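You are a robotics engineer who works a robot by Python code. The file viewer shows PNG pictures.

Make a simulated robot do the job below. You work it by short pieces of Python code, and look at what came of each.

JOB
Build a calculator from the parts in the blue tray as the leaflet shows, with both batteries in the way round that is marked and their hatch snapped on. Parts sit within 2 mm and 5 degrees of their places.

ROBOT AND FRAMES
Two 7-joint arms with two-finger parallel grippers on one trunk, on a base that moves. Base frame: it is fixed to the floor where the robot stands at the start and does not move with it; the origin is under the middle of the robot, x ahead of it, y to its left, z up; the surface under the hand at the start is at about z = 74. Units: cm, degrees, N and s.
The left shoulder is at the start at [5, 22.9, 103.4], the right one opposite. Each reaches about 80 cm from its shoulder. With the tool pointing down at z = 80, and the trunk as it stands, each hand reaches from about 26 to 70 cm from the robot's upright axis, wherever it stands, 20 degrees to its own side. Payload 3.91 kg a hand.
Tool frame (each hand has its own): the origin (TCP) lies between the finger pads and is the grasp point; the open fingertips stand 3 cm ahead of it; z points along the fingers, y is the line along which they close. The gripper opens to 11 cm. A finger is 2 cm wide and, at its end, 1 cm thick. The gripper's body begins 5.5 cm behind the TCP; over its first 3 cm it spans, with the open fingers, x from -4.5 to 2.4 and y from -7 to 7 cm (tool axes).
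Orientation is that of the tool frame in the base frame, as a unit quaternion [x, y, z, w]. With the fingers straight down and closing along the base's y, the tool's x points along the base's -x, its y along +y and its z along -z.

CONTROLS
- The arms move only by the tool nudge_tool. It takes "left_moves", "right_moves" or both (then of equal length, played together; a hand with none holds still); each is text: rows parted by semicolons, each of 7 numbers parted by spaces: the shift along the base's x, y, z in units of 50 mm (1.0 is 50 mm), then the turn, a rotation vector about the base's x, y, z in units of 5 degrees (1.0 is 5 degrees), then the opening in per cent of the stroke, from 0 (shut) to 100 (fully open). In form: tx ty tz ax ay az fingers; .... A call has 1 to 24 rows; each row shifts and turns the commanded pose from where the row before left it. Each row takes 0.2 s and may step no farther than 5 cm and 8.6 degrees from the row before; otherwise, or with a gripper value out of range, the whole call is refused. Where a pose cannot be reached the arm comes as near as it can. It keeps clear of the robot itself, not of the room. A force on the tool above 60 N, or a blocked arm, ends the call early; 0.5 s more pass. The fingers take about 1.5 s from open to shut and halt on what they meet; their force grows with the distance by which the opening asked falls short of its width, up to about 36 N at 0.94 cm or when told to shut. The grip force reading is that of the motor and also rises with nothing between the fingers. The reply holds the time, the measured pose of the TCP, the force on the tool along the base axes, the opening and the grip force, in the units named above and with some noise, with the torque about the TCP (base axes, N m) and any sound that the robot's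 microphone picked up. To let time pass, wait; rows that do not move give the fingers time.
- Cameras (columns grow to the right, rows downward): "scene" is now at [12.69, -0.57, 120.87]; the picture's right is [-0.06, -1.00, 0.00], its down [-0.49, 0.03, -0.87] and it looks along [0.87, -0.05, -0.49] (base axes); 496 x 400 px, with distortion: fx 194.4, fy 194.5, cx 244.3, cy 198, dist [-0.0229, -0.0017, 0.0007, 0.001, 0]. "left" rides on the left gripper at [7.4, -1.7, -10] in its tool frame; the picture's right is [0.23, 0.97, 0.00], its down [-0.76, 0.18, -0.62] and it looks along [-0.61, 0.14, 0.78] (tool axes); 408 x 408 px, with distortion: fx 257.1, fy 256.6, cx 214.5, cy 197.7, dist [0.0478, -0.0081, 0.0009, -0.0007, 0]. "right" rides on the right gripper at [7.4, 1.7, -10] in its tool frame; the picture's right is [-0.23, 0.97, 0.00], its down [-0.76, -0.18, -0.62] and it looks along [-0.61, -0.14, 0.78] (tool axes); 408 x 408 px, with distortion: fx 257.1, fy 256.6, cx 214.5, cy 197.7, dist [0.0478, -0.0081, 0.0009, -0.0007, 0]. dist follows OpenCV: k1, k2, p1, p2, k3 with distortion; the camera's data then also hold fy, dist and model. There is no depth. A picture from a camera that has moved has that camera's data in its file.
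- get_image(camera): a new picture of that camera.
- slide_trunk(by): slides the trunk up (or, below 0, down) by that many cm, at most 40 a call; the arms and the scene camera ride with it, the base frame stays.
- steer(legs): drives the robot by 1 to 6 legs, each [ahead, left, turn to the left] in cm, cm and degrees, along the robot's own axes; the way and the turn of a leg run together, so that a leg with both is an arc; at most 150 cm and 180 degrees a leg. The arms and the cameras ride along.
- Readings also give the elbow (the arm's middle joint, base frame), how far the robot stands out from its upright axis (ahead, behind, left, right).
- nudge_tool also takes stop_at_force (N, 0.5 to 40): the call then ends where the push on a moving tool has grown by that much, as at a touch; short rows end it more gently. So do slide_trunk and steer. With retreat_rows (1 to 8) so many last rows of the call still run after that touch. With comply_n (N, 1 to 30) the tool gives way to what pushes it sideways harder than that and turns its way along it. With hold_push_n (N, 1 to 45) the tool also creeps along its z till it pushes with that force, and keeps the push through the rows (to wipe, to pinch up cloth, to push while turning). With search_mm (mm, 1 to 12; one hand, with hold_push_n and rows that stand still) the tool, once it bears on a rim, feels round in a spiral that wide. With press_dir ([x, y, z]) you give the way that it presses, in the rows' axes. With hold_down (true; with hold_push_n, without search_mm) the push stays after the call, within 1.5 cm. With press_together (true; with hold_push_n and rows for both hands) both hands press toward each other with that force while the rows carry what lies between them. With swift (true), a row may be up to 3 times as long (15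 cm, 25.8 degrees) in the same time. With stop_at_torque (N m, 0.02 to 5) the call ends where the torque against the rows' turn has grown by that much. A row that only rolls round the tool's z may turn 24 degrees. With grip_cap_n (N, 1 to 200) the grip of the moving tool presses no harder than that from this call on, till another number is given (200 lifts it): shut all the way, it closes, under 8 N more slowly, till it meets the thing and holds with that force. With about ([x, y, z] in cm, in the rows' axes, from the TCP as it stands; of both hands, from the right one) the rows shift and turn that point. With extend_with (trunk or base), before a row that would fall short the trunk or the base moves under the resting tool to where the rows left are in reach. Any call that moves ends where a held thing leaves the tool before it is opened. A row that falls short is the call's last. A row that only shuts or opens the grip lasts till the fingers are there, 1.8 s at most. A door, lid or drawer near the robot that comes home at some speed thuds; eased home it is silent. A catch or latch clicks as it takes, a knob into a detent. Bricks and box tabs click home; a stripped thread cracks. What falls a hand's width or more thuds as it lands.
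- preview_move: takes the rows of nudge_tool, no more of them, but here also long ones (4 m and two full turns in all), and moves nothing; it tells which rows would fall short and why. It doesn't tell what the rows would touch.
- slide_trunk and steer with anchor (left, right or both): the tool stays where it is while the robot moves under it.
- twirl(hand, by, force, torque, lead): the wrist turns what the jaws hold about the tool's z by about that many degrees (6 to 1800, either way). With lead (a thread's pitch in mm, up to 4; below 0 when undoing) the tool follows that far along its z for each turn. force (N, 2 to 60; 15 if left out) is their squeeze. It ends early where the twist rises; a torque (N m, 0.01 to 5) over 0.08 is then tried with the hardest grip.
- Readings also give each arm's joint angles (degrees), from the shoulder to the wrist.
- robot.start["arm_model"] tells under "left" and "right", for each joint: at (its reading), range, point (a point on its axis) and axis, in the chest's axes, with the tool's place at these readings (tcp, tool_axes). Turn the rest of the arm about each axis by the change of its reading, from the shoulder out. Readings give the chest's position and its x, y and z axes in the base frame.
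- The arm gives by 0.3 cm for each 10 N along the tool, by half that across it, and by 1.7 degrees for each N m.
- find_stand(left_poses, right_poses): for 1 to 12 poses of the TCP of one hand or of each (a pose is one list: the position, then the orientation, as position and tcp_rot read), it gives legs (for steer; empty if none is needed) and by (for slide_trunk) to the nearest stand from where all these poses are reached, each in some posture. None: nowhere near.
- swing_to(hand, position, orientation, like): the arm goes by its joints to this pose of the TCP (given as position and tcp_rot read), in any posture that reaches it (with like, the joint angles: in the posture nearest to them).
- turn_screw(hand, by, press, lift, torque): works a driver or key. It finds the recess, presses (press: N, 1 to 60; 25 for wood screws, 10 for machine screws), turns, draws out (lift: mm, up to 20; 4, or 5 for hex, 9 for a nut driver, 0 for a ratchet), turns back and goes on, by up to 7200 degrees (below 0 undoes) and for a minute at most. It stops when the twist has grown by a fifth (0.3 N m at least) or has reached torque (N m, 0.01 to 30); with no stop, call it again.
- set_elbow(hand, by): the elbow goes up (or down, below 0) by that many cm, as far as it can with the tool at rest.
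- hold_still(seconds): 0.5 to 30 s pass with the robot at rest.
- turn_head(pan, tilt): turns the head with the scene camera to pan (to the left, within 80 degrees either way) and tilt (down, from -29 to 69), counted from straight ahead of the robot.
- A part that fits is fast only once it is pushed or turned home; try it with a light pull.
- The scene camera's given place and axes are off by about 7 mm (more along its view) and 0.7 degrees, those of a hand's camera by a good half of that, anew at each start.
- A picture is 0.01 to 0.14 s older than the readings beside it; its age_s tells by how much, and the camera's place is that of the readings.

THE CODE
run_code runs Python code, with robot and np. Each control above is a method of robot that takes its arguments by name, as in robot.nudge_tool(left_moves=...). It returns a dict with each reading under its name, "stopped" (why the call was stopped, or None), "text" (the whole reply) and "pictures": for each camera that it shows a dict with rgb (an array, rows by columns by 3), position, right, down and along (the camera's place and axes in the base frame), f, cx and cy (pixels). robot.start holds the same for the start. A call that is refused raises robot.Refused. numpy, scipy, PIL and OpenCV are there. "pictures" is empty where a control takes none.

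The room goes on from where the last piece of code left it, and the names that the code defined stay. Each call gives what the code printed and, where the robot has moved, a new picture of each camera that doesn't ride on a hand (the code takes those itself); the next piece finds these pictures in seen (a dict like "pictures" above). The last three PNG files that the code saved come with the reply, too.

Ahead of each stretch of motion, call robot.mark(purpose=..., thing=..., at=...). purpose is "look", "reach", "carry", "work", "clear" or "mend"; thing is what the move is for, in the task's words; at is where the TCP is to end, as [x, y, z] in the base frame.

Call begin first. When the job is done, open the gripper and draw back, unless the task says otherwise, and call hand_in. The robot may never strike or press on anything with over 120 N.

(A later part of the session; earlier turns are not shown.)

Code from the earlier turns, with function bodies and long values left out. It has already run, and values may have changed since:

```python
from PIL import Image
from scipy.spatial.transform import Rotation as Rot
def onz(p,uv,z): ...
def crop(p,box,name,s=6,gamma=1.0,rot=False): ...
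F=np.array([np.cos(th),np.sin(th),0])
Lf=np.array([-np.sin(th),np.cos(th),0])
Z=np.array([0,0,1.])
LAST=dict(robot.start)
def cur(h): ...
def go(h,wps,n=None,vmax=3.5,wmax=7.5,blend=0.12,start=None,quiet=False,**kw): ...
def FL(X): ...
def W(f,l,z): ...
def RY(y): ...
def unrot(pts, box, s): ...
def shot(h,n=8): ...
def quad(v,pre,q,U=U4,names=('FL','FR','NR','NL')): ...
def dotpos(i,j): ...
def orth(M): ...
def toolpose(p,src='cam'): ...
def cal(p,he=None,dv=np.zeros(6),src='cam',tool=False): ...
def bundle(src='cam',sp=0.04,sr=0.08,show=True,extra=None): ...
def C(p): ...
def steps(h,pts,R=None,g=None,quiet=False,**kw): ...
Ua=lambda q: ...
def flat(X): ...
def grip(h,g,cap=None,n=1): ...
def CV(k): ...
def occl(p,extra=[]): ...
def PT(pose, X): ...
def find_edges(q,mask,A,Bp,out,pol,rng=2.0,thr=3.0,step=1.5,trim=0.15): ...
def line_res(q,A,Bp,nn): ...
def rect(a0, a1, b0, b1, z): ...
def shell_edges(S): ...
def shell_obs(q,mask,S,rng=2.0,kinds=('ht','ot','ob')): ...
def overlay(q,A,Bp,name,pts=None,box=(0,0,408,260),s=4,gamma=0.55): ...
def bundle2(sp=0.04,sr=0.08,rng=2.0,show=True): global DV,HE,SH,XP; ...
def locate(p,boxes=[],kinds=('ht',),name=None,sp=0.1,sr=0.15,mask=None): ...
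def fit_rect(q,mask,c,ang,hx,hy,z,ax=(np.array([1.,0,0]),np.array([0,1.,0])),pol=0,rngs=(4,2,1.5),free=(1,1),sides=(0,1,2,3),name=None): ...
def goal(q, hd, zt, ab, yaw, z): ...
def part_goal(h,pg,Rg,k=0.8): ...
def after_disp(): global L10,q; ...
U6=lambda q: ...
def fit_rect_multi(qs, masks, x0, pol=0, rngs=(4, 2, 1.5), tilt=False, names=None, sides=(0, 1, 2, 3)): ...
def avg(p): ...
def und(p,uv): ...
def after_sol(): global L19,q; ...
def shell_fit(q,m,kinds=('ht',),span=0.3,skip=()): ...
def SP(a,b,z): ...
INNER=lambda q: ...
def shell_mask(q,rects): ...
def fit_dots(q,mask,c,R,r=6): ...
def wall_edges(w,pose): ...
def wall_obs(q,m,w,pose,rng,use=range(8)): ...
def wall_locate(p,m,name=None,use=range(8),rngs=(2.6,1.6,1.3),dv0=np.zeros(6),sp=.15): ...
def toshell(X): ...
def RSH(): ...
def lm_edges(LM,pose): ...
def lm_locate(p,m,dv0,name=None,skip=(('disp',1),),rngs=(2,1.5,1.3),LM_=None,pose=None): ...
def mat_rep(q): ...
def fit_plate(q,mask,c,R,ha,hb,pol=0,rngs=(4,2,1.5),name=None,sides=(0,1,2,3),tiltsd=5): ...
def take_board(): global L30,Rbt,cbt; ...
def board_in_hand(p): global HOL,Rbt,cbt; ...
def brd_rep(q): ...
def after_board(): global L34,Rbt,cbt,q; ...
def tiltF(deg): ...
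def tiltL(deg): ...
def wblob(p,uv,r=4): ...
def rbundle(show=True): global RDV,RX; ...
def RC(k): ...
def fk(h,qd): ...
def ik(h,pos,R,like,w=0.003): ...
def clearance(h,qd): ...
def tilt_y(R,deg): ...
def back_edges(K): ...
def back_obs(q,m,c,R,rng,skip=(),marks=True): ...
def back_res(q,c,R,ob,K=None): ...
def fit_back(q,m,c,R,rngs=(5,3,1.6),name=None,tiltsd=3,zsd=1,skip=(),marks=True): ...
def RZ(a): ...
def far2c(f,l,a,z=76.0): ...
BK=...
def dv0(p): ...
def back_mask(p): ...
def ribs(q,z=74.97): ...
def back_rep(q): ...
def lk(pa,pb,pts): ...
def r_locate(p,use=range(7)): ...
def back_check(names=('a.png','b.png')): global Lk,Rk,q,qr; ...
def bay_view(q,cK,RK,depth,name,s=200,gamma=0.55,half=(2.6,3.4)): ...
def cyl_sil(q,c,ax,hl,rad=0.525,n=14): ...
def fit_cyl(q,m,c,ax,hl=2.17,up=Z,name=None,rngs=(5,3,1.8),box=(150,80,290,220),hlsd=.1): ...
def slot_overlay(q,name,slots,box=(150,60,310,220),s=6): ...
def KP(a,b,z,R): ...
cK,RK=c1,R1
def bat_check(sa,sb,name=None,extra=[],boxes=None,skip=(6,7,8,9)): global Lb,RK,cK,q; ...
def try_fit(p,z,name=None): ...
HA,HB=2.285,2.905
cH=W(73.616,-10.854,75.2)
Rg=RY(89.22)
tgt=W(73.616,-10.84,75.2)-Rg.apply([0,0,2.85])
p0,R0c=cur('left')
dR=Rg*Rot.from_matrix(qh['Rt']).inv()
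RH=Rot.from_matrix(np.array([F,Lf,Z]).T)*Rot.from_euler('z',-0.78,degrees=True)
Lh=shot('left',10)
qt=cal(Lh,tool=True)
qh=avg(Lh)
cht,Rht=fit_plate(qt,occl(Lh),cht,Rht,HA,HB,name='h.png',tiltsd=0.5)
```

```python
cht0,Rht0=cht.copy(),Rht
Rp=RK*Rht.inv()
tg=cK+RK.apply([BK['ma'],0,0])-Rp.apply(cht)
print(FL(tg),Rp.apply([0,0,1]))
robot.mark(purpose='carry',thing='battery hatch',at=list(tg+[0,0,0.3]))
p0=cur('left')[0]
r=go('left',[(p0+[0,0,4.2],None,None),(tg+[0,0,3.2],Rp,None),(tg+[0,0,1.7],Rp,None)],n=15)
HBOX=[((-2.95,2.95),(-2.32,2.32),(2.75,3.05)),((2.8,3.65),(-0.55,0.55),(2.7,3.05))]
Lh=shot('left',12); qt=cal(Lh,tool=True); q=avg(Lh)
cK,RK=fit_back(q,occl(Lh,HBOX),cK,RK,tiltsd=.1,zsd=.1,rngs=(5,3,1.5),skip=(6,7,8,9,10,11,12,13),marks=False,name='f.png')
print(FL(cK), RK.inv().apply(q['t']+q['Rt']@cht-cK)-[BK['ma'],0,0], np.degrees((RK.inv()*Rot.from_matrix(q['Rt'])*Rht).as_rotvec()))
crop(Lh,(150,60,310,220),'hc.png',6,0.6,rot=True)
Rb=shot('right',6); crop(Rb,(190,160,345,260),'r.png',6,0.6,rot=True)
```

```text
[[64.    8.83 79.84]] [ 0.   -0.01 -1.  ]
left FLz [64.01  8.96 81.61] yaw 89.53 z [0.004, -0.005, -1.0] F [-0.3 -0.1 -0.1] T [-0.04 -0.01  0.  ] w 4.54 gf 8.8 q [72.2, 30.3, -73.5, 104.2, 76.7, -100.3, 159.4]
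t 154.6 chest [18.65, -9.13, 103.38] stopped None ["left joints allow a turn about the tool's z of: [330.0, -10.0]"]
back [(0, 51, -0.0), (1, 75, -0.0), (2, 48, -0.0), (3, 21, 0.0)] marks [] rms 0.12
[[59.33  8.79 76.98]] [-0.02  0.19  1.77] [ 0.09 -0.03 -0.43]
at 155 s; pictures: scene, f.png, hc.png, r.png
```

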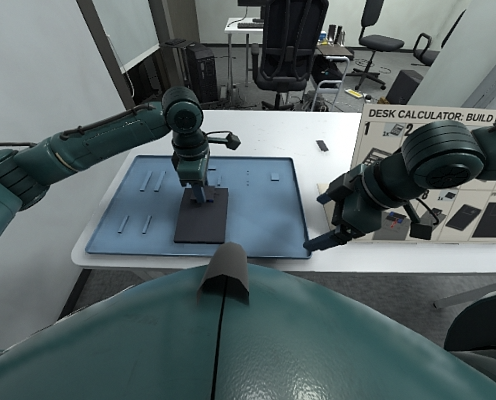

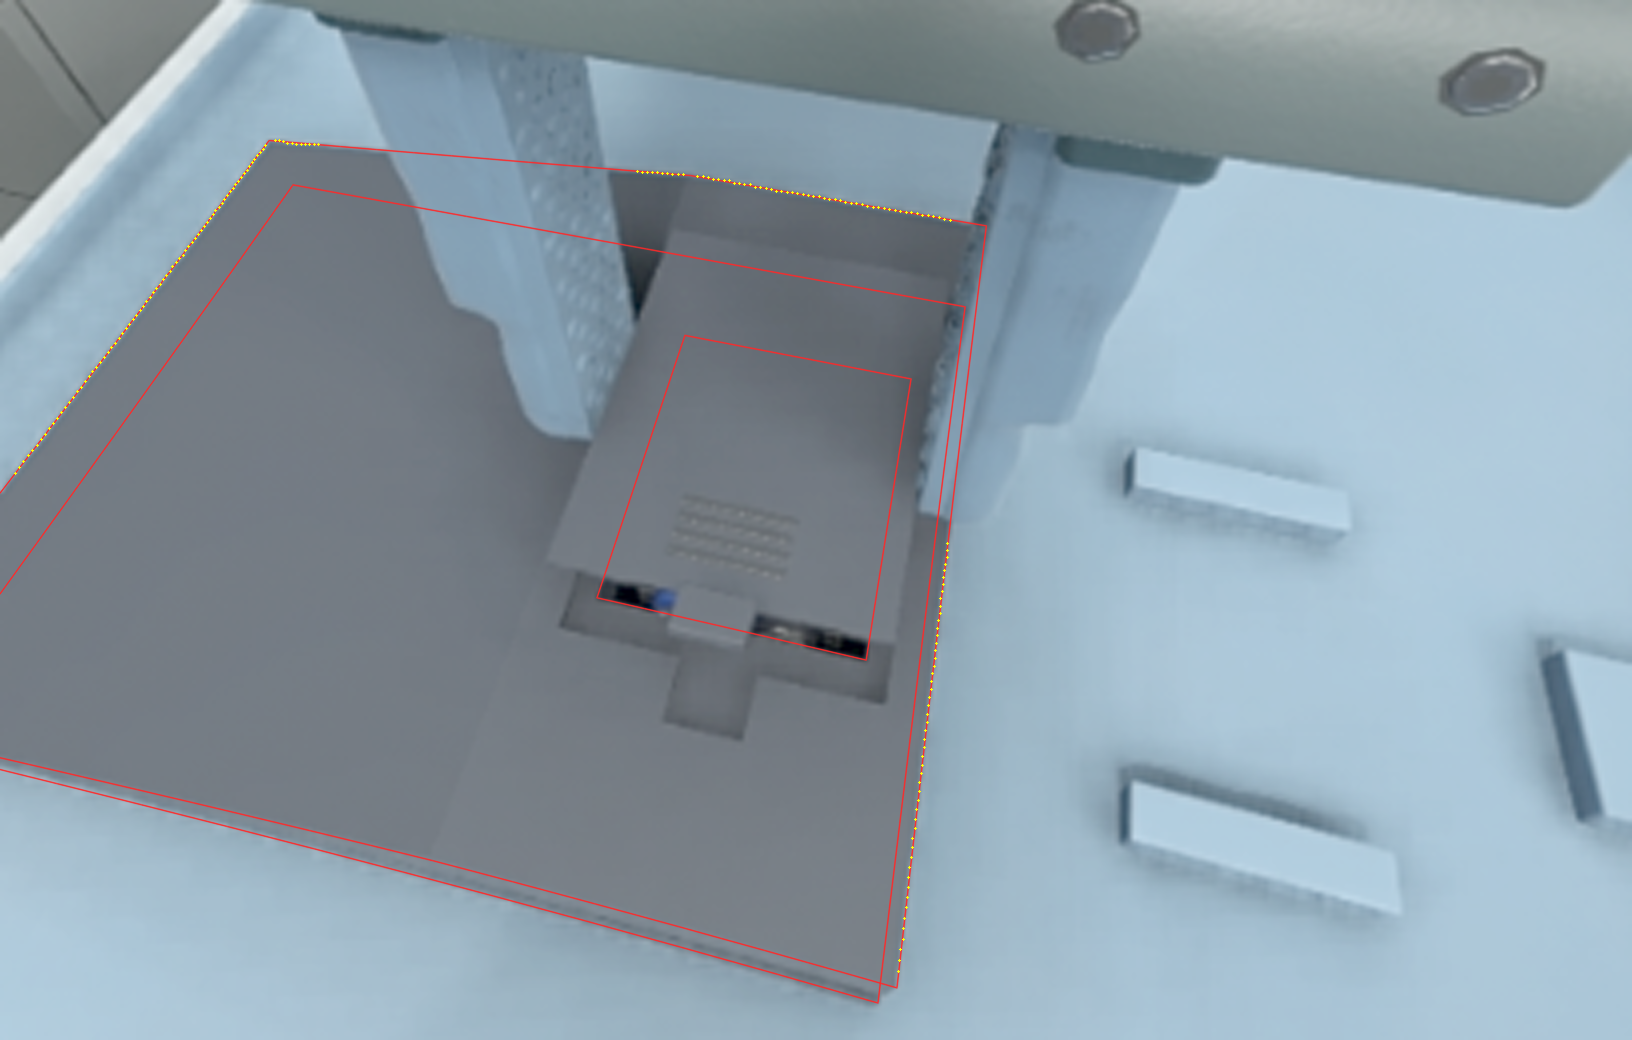

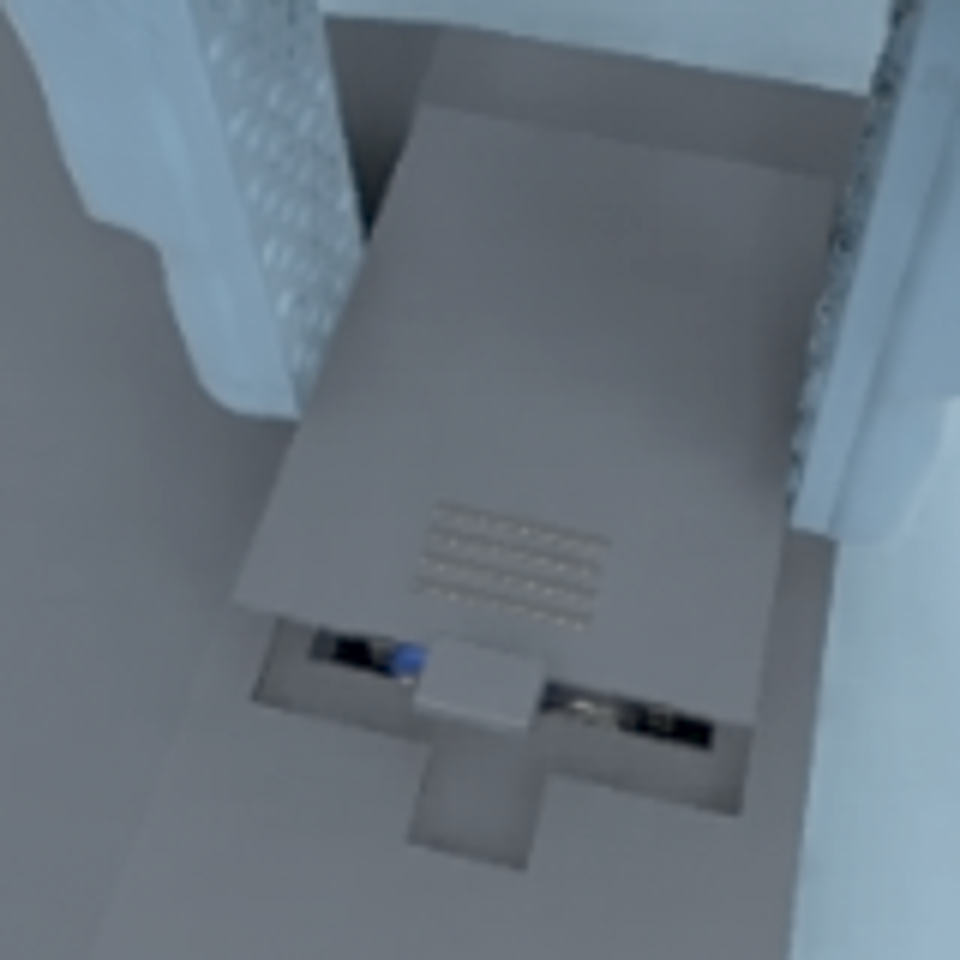

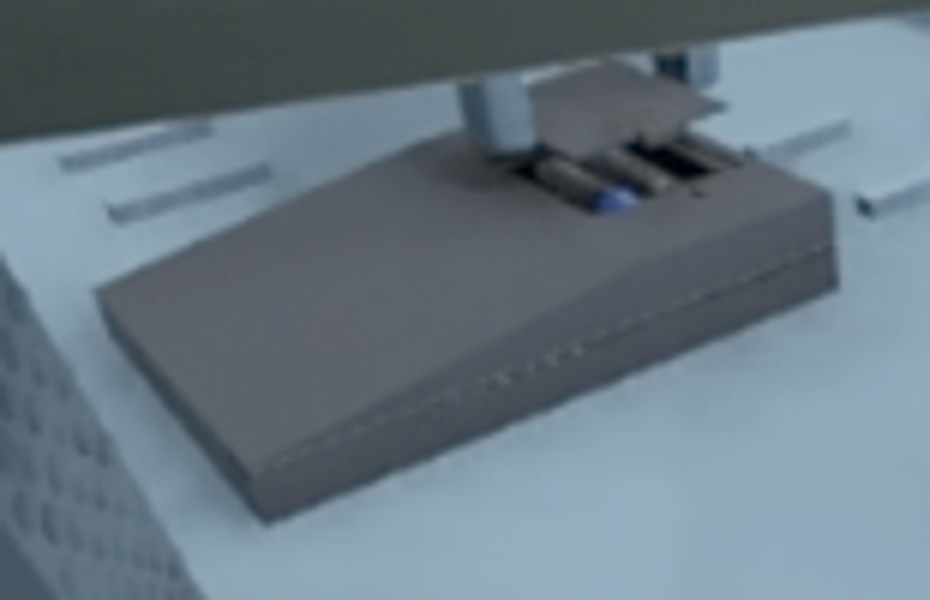

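```python
BH=(150,60,310,220)
def onplane(q,uv,c,n):
    d=onz(q,uv,0)-q['position']; return q['position']+d*(((c-q['position'])@n)/(d@n))[:,None]
def caseab(q,uv,z=0): return RK.inv().apply(onplane(q,uv,cK+RK.apply([0,0,z]),RK.apply([0,0,1]))-cK)-[BK['ma'],0,0]
np.set_printoptions(precision=3)
print(caseab(q,unrot([(251,700),(742,816),(408,841),(526,869)],BH,6)))
print(Rht.inv().apply(onplane(qt,unrot([(234,598),(755,719),(422,106),(835,183),(417,703),(531,729)],BH,6),cht,Rht.apply([0,0,1]))-cht))
# recess in the earlier (battery press) view
qb=avg(Lb); cb_,Rb_=fit_back(qb,occl(Lb),cK,RK,tiltsd=.1,zsd=.1,rngs=(4,2,1.5),skip=(6,7,8,9),marks=False)
print(Rb_.inv().apply(onplane(qb,unrot([(156,579),(681,707),(781,163),(317,726),(444,760)],BH,6),cb_,Rb_.apply([0,0,1]))-cb_)-[BK['ma'],0,0])
```

```text
[[-2.332 -2.907  0.   ]
 [ 2.342 -2.905 -0.   ]
 [-0.535 -3.772 -0.   ]
 [ 0.546 -3.763 -0.   ]]
[[-2.272 -2.825 -0.   ]
 [ 2.289 -2.813  0.   ]
 [-2.273  2.886 -0.   ]
 [ 2.27   2.873  0.   ]
 [-0.468 -3.328  0.   ]
 [ 0.506 -3.317  0.   ]]
back [(0, 110, -0.1), (1, 56, 0.0), (3, 61, 0.0), (10, 9, 0.2), (11, 18, 0.0), (13, 37, 0.1)] marks [] rms 0.17
[[-2.317 -2.887 -0.   ]
 [ 2.343 -2.905  0.   ]
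 [ 2.319  2.976  0.   ]
 [-0.538 -3.752 -0.   ]
 [ 0.551 -3.769  0.   ]]
at 155 s; pictures: none, as the robot has not moved
```

```python
def hcheck(name='hc.png',boxes=HBOX):
    global Lh,qt,q,cK,RK
    Lh=shot('left',12); qt=cal(Lh,tool=True); q=avg(Lh)
    cK,RK=fit_back(q,occl(Lh,boxes),cK,RK,tiltsd=.1,zsd=.1,rngs=(5,3,1.5),skip=(6,7,8,9,10,11,12,13),marks=False)
    o=RK.inv().apply(q['t']+q['Rt']@cht-cK)-[BK['ma'],-0.02,0]; a=np.degrees((RK.inv()*Rot.from_matrix(q['Rt'])*Rht).as_rotvec())
    print('case',FL(cK)[0],'hatch off',o,'ang',a); crop(Lh,BH,name,6,0.6,rot=True); return o,a
o,a=hcheck()
p0,Rc=cur('left'); d=RK.apply([-o[0]*0.8,-o[1]*0.85,0])
Rn=Rot.from_euler('z',-a[2]*0.9,degrees=True)*Rc
r=steps('left',[p0+d*0.6+[0,0,-0.4],p0+d+[0,0,-0.85],p0+d+[0,0,-1.15]],R=Rn,stop_at_force=3)
o,a=hcheck()
Rb=shot('right',6); crop(Rb,(190,160,345,260),'r.png',6,0.6,rot=True)
```

```text
back [(0, 51, -0.0), (1, 75, 0.0), (2, 48, 0.0), (3, 21, 0.0)] marks [] rms 0.12
case [59.326  8.79  76.975] hatch off [-0.016  0.208  1.767] ang [ 0.093 -0.026 -0.435]
left FLz [64.105  8.806 80.22 ] yaw 89.94 z [0.001, -0.003, -1.0] F [-0.7  0.4 -0.1] T [0.028 0.012 0.01 ] w 4.54 gf 8.8 q [71.0, 29.8, -74.2, 103.5, 75.2, -99.2, 159.6]
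t 155.6 chest [18.65, -9.13, 103.38] stopped None ["left joints allow a turn about the tool's z of: [330.0, -20.0]"]
back [(0, 44, -0.0), (1, 67, -0.0), (2, 48, -0.0), (3, 19, -0.0)] marks [] rms 0.12
case [59.342  8.867 77.006] hatch off [0.057 0.007 0.418] ang [0.213 0.158 0.126]
at 156 s; pictures: scene, hc.png, r.png
```

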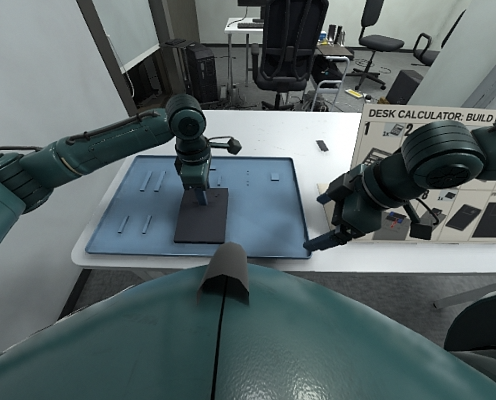

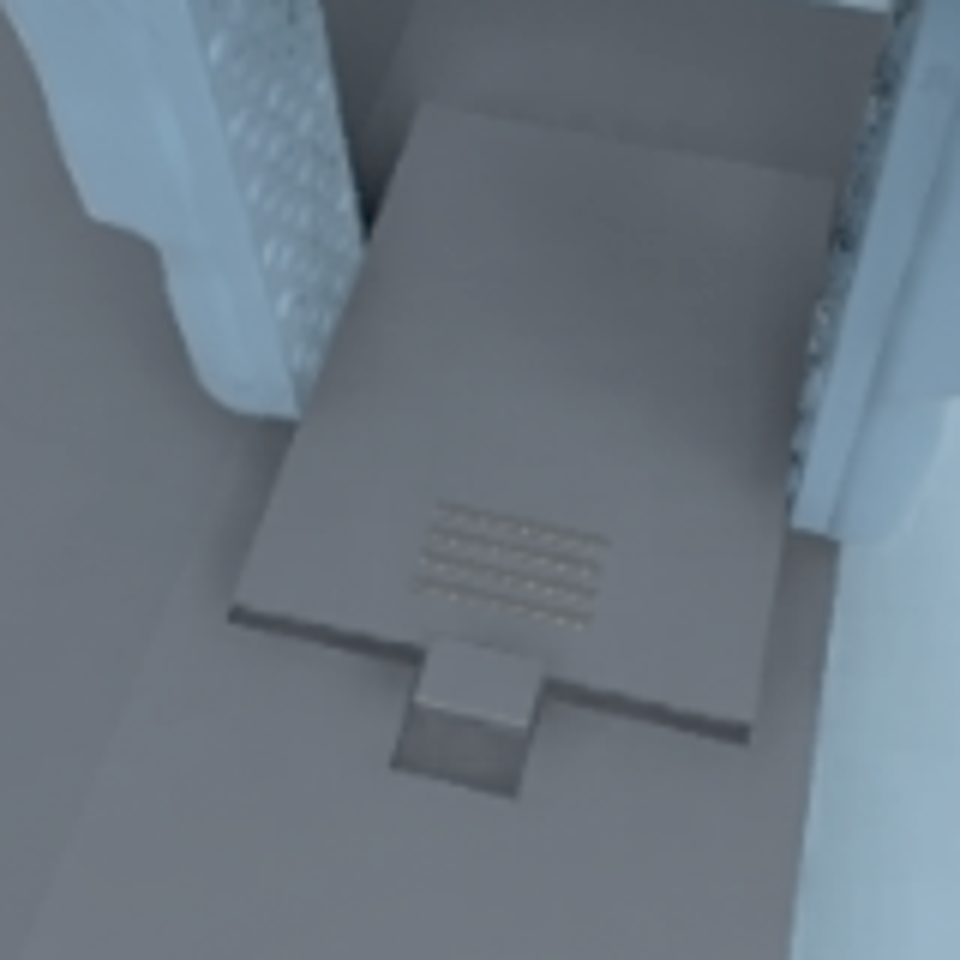

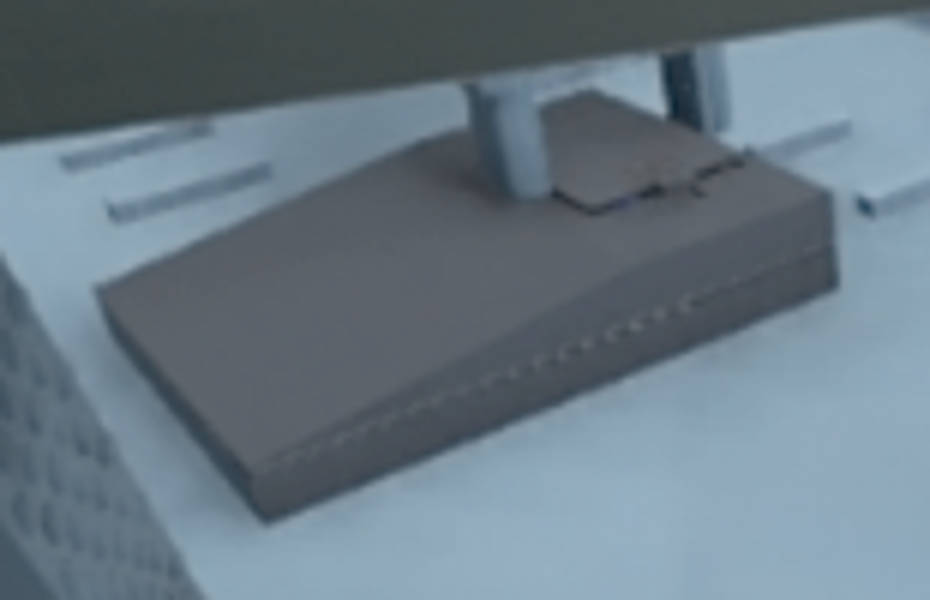

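```python
print(caseab(q,unrot([(225,620),(750,745),(389,768),(517,799)],BH,6)))
p0,Rc=cur('left')
r=steps('left',[p0+RK.apply([-0.05,0,-0.07])])
o,a=hcheck()
```

```text
[[-2.34  -2.906 -0.   ]
 [ 2.36  -2.903 -0.   ]
 [-0.545 -3.78   0.   ]
 [ 0.556 -3.773  0.   ]]
left FLz [63.995  8.682 80.23 ] yaw 89.94 z [0.002, -0.004, -1.0] F [0.1 0.8 0.2] T [ 0.018  0.008 -0.04 ] w 4.54 gf 8.5 q [70.9, 29.9, -74.2, 103.8, 75.1, -99.2, 159.8]
t 156.1 chest [18.65, -9.13, 103.38] stopped None ["left joints allow a turn about the tool's z of: [330.0, -20.0]"]
back [(0, 43, 0.0), (1, 68, 0.0), (2, 48, 0.0), (3, 18, 0.0)] marks [] rms 0.11
case [59.315  8.863 77.013] hatch off [-0.005 -0.062  0.405] ang [0.149 0.064 0.084]
at 156 s; pictures: scene, hc.png
```

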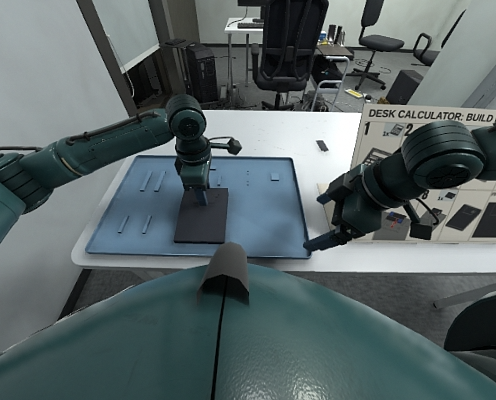

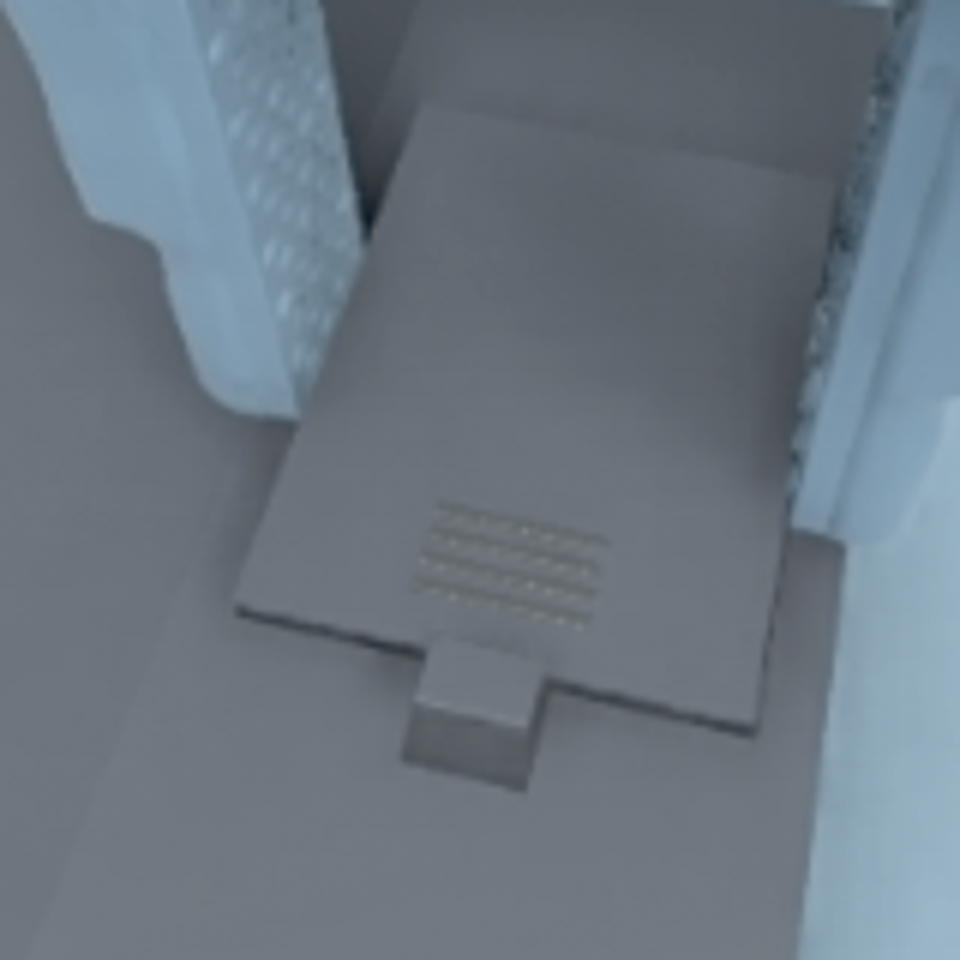

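```python
p0,Rc=cur('left')
r=steps('left',[p0+RK.apply([0.005,0.05,-0.06])])
o,a=hcheck()
```

```text
left FLz [63.915  8.844 80.16 ] yaw 89.94 z [0.002, -0.004, -1.0] F [-0.2 -1.2  1.1] T [ 0.007 -0.041 -0.03 ] w 4.54 gf 8.3 q [70.8, 30.1, -74.2, 103.8, 75.1, -99.1, 159.7]
t 156.6 chest [18.65, -9.13, 103.38] stopped None ["left joints allow a turn about the tool's z of: [330.0, -20.0]"]
back [(0, 43, 0.0), (1, 67, 0.0), (2, 48, 0.01), (3, 19, 0.01)] marks [] rms 0.11
case [59.303  8.925 76.975] hatch off [-0.011  0.004  0.336] ang [0.146 0.07  0.11 ]
at 157 s; pictures: scene, hc.png
```

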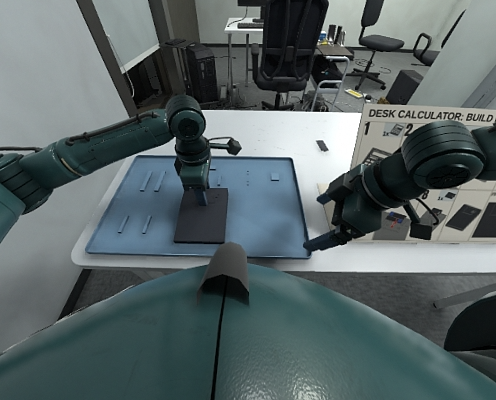

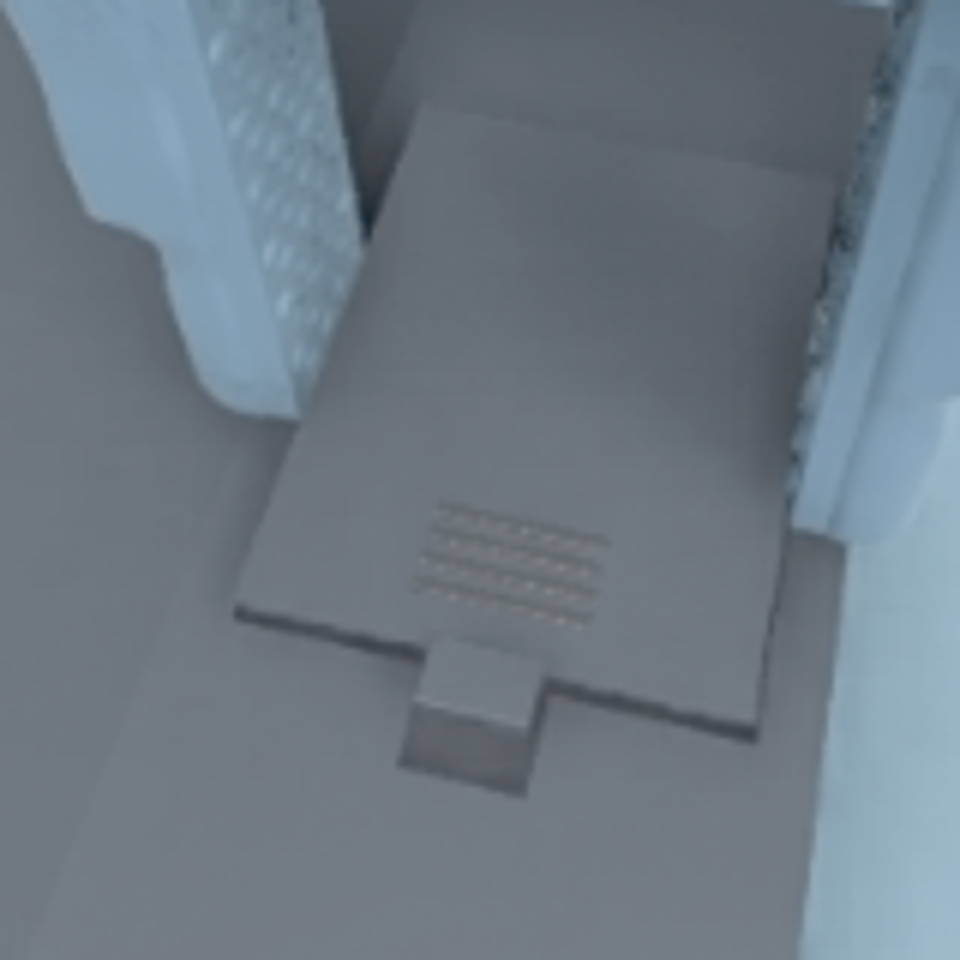

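```python
r=grip('left',46,n=2)
o,a=hcheck()
Rb=shot('right',6); crop(Rb,(190,160,345,260),'r.png',6,0.6,rot=True)
```

```text
left FLz [63.905  8.84  80.16 ] yaw 89.94 z [0.002, -0.004, -1.0] F [-0.7 -0.3  0.8] T [-0.03  0.02 -0.03] w 5.01 gf 0.0 q [70.8, 30.1, -74.2, 103.8, 75.1, -99.1, 159.6]
t 157.4 chest [18.65, -9.13, 103.38] stopped None ['left_mean force: [0.23, -0.3, 0.04]', 'right_mean force: [0.31, 0.05, 0.0]', "left joints allow a turn about the tool's z of: [330.0, -20.0]"]
back [(0, 43, 0.01), (1, 66, -0.0), (2, 51, 0.0), (3, 18, -0.09)] marks [] rms 0.12
case [59.287  8.915 77.017] hatch off [-0.006  0.008  0.296] ang [0.139 0.054 0.023]
at 157 s; pictures: scene, hc.png, r.png
```

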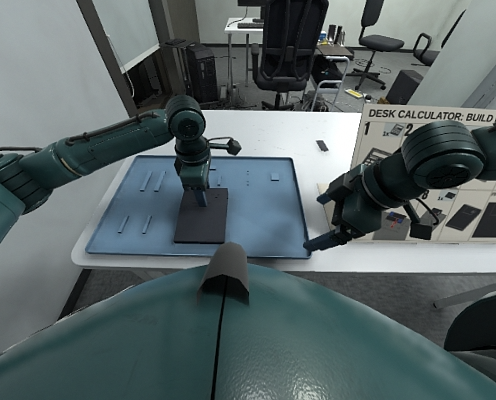

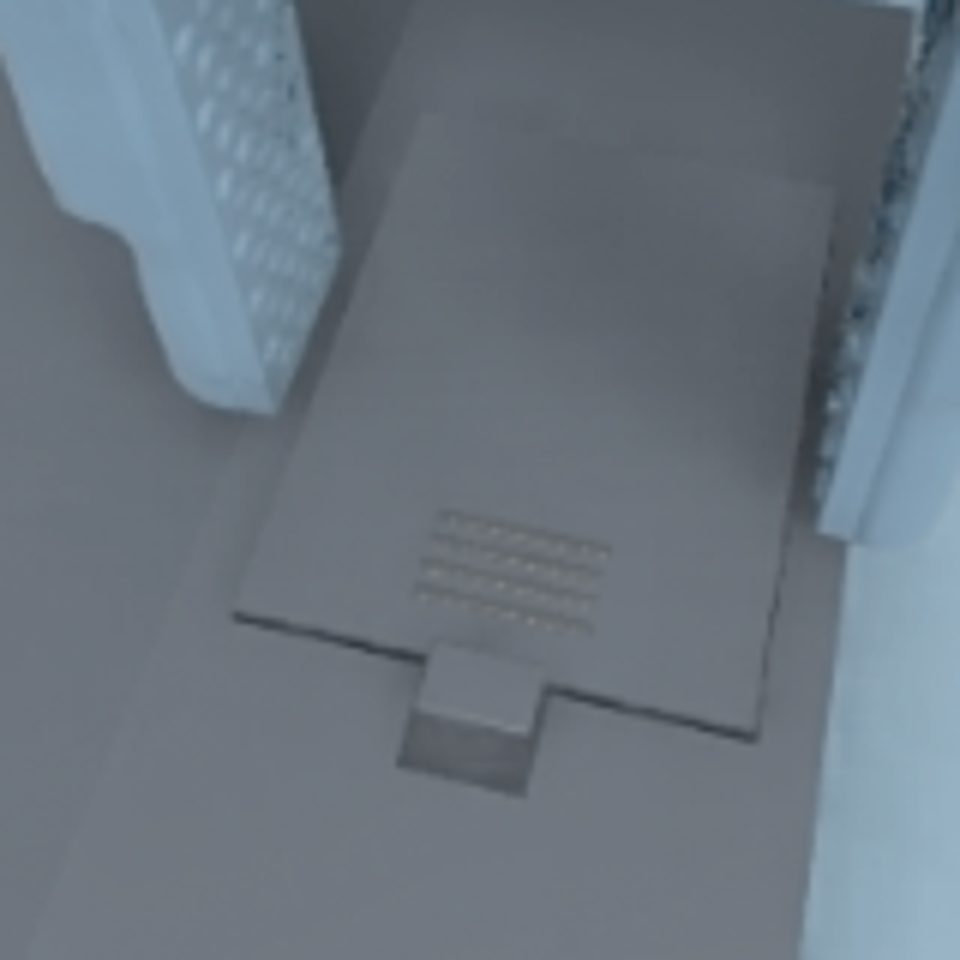

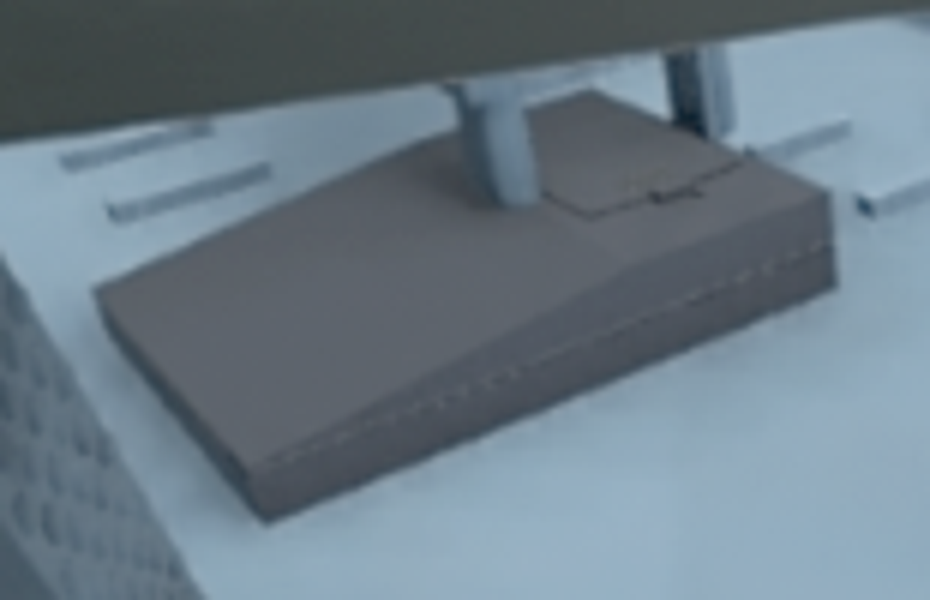

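```python
Lpre,qpre,cKpre,RKpre=Lh,q,cK,RK
p0,Rc=cur('left')
robot.mark(purpose='work',thing='battery hatch',at=list(p0))
r=steps('left',[p0+[0,0,0.6],p0+[0,0,0.85],p0+[0,0,0.85]],g=[46,46,8],grip_cap_n=200)
o,a=hcheck('hc0.png',boxes=[])
if LAST['left_grip_width']<1.3 and abs(o[0])<0.3 and abs(o[1])<0.3:
    p0=cur('left')[0]
    r=steps('left',[p0-[0,0,z] for z in [0.3]+list(np.arange(0.5,1.86,0.1))],stop_at_force=15)
    o,a=hcheck(boxes=[])
Rb=shot('right',6); crop(Rb,(190,160,345,260),'r.png',6,0.6,rot=True)
```

```text
left FLz [64.064  8.799 80.86 ] yaw 89.94 z [0.002, -0.004, -1.0] F [-0.4 -0.1 -0.3] T [-0.004  0.009  0.01 ] w 0.83 gf 0.1 q [71.4, 30.0, -73.7, 104.0, 75.8, -99.8, 159.8]
t 159.0 chest [18.65, -9.13, 103.38] stopped None ["left joints allow a turn about the tool's z of: [330.0, -10.0]"]
back [(0, 91, -0.0), (1, 72, 0.0), (3, 47, 0.0)] marks [] rms 0.11
case [59.376  8.874 77.026] hatch off [ 0.008 -0.003  1.036] ang [ 0.135  0.057 -0.065]
left FLz [63.989  8.821 80.14 ] yaw 89.94 z [0.002, -0.004, -1.0] F [-0.9  0.5  2.2] T [ 0.03   0.056 -0.02 ] w 0.84 gf 0.8 q [70.6, 29.9, -74.0, 103.7, 74.9, -99.3, 159.6]
t 162.4 chest [18.63, -9.12, 103.37] stopped stopped in row 14 (left hand): the force on the tool changed by as much as was asked; the commanded pose now lies on the row's line, as far along as the tool got ["left joints allow a turn about the tool's z of: [330.0, -20.0]", 'heard: snap', "stopped in row 14 (left hand): the force on the tool changed by as much as was asked; the commanded pose now lies on the row's line, as far along as the tool got"]
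back [(0, 89, 0.01), (1, 66, 0.0), (3, 47, 0.0)] marks [] rms 0.12
case [59.303  8.912 77.032] hatch off [ 0.011 -0.026  0.291] ang [ 0.134  0.051 -0.005]
at 162 s; pictures: scene, hc0.png, hc.png, r.png
```

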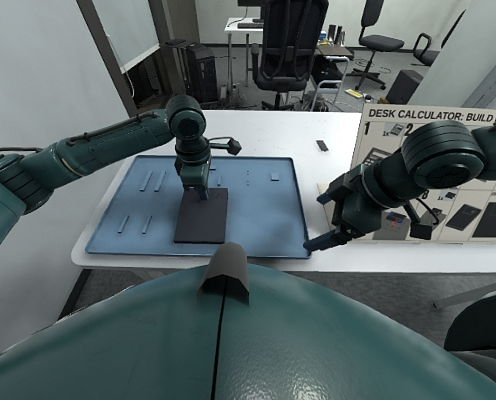

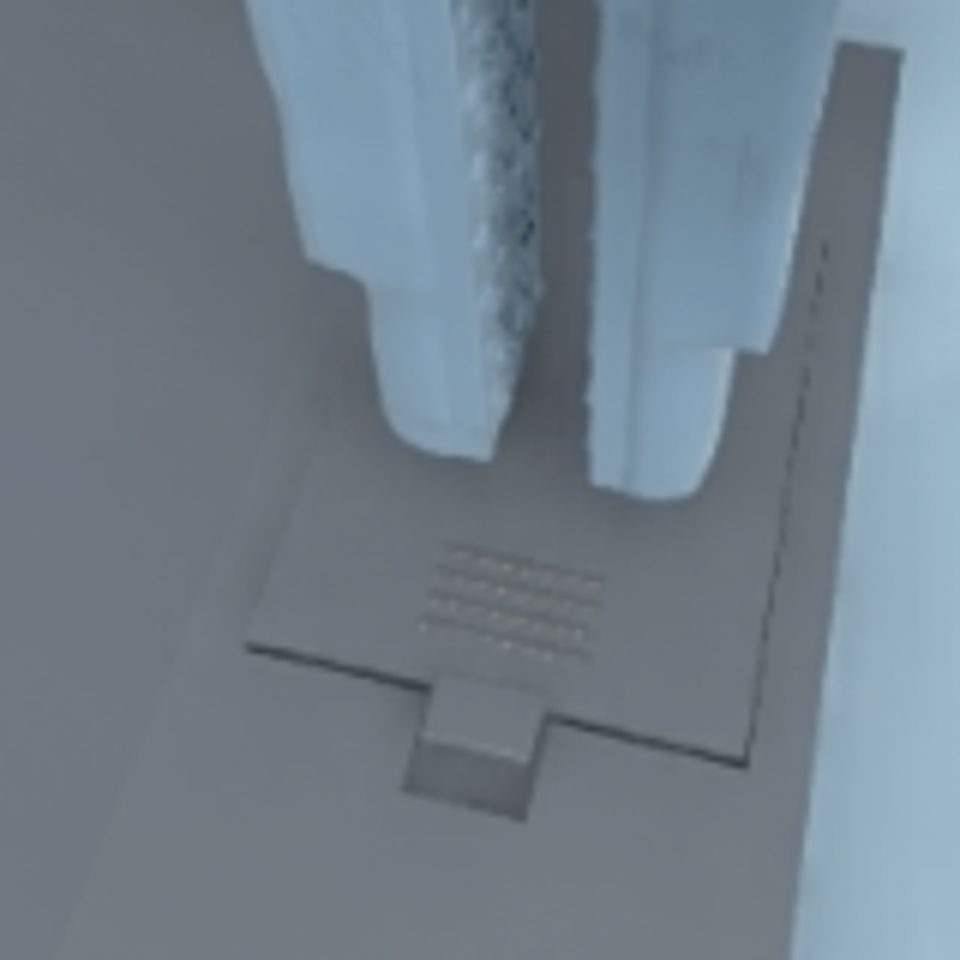

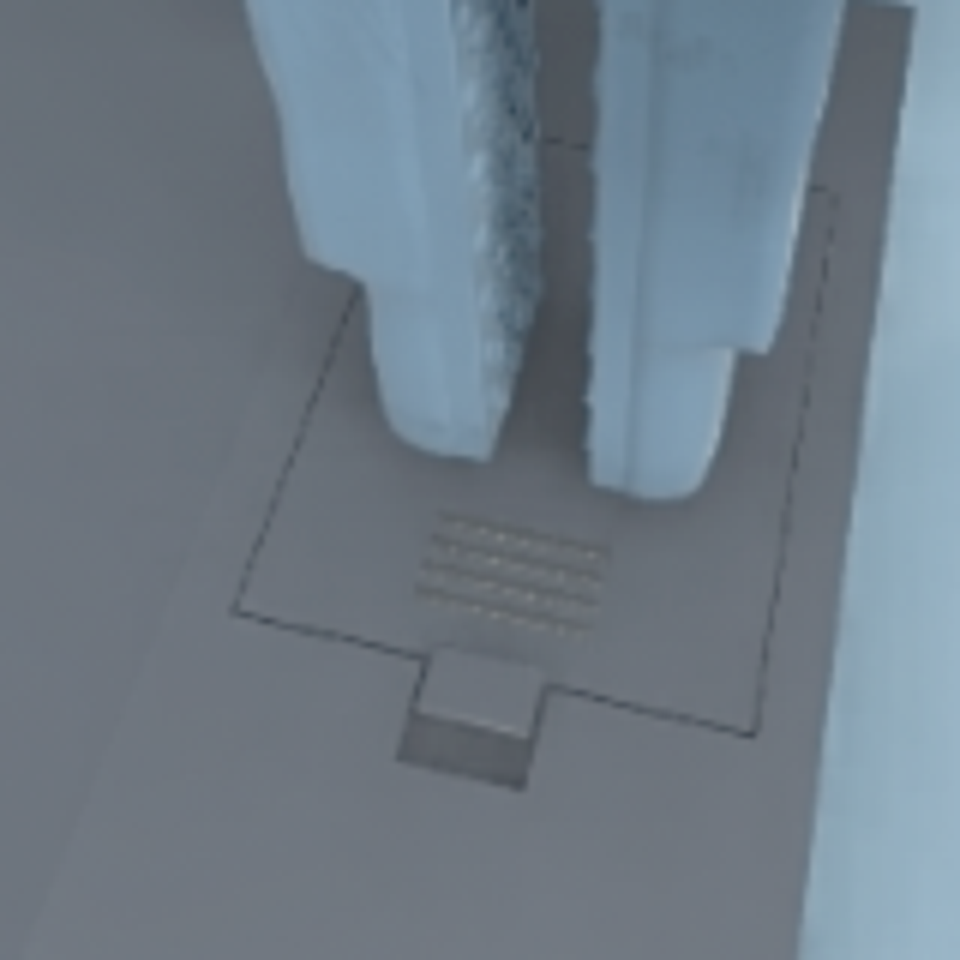

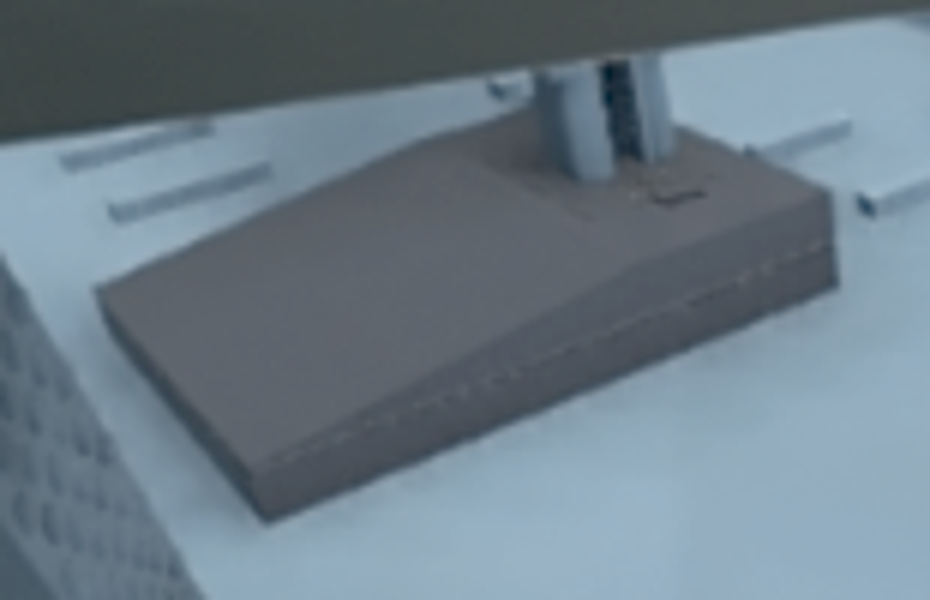

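```python
p0,Rc=cur('left')
end=p0+[0,0,12]+Lf*3-F*2
robot.mark(purpose='clear',thing='calculator',at=list(end))
r=go('left',[(p0+[0,0,1.2],None,8),(end,None,100)],n=9)
Le=shot('left',12); qe=avg(Le)
crop(Le,(130,40,370,240),'le.png',5,0.6,rot=True)
Rb=shot('right',10); crop(Rb,(190,160,345,260),'r.png',7,0.6,rot=True)
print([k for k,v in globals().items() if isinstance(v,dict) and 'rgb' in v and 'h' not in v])
```

```text
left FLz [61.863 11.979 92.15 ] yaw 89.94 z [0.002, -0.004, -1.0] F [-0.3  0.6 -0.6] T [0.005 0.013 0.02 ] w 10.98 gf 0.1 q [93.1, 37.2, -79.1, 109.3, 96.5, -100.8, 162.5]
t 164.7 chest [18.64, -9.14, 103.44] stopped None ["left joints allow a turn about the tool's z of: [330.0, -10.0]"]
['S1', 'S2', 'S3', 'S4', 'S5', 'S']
at 165 s; pictures: scene, le.png, r.png
```

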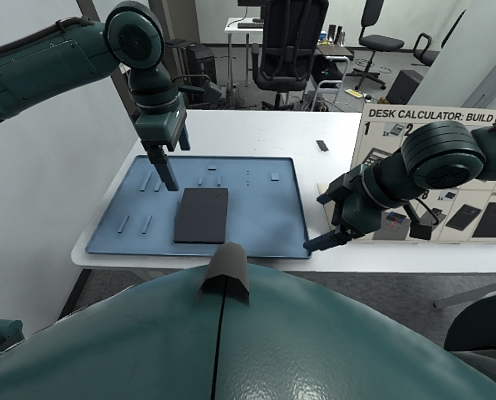

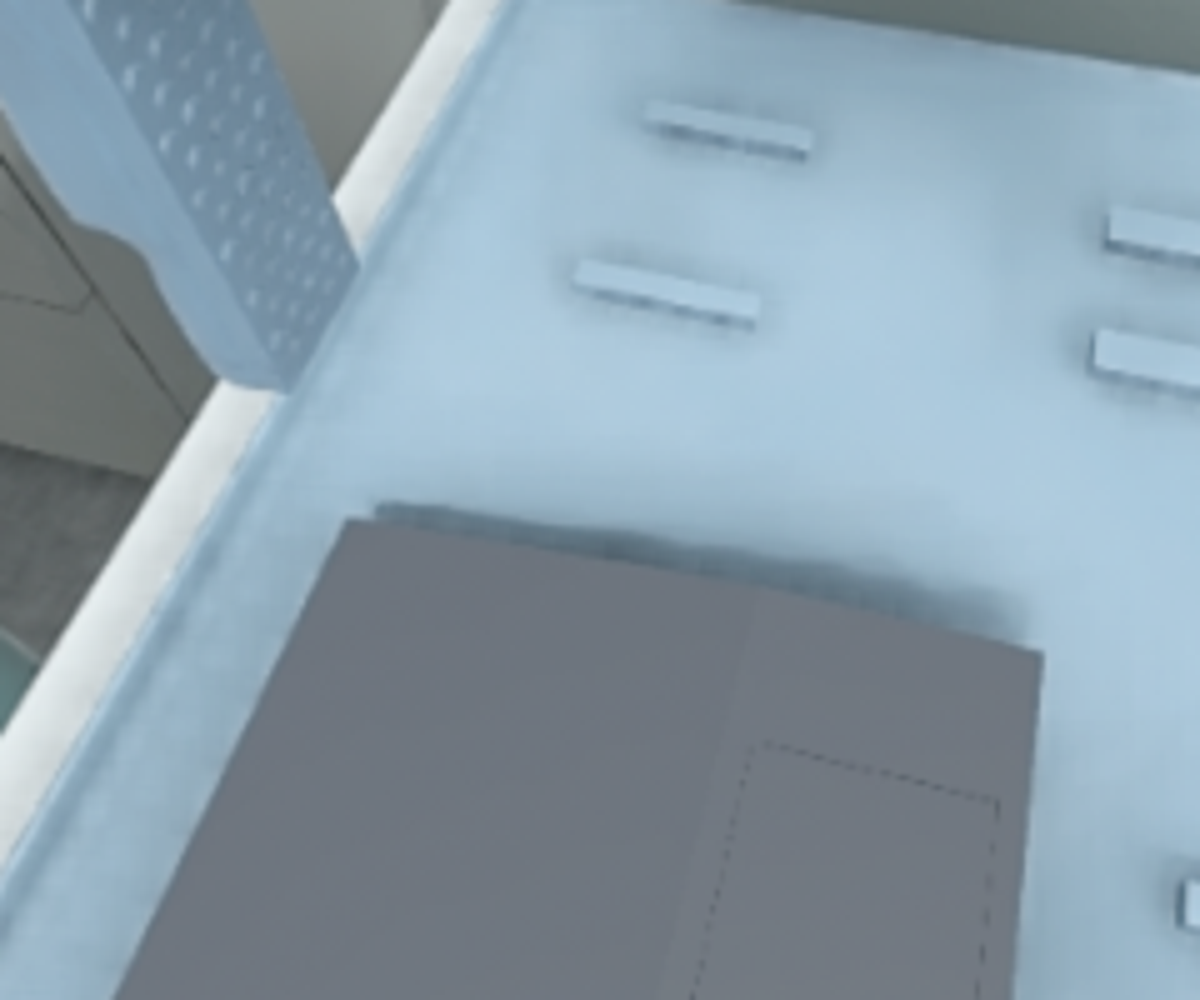

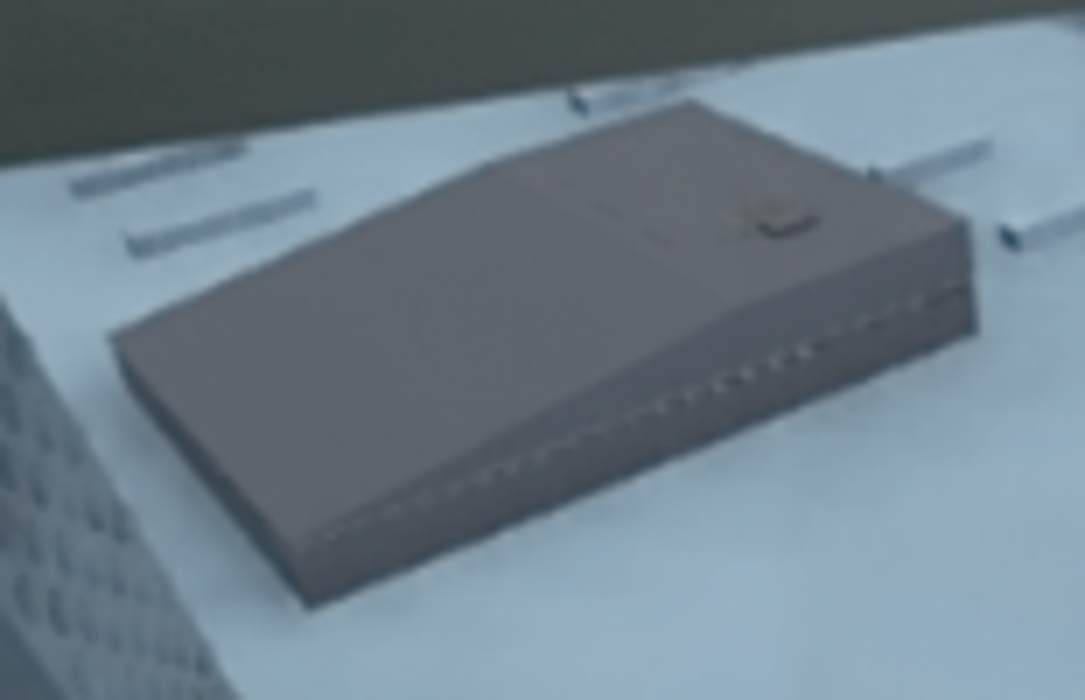

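```python
crop(Le,(130,0,370,170),'le.png',5,0.6,rot=True)
ims=[np.clip(globals()[k]['rgb'],0,255).astype(np.uint8) for k in ('S1','S2','S3','S4')]
Image.fromarray(np.vstack([np.hstack(ims[:2]),np.hstack(ims[2:])])).resize((1984,1600),Image.BICUBIC).save('ss.png')
```

```text
at 165 s; pictures: le.png, ss.png
```

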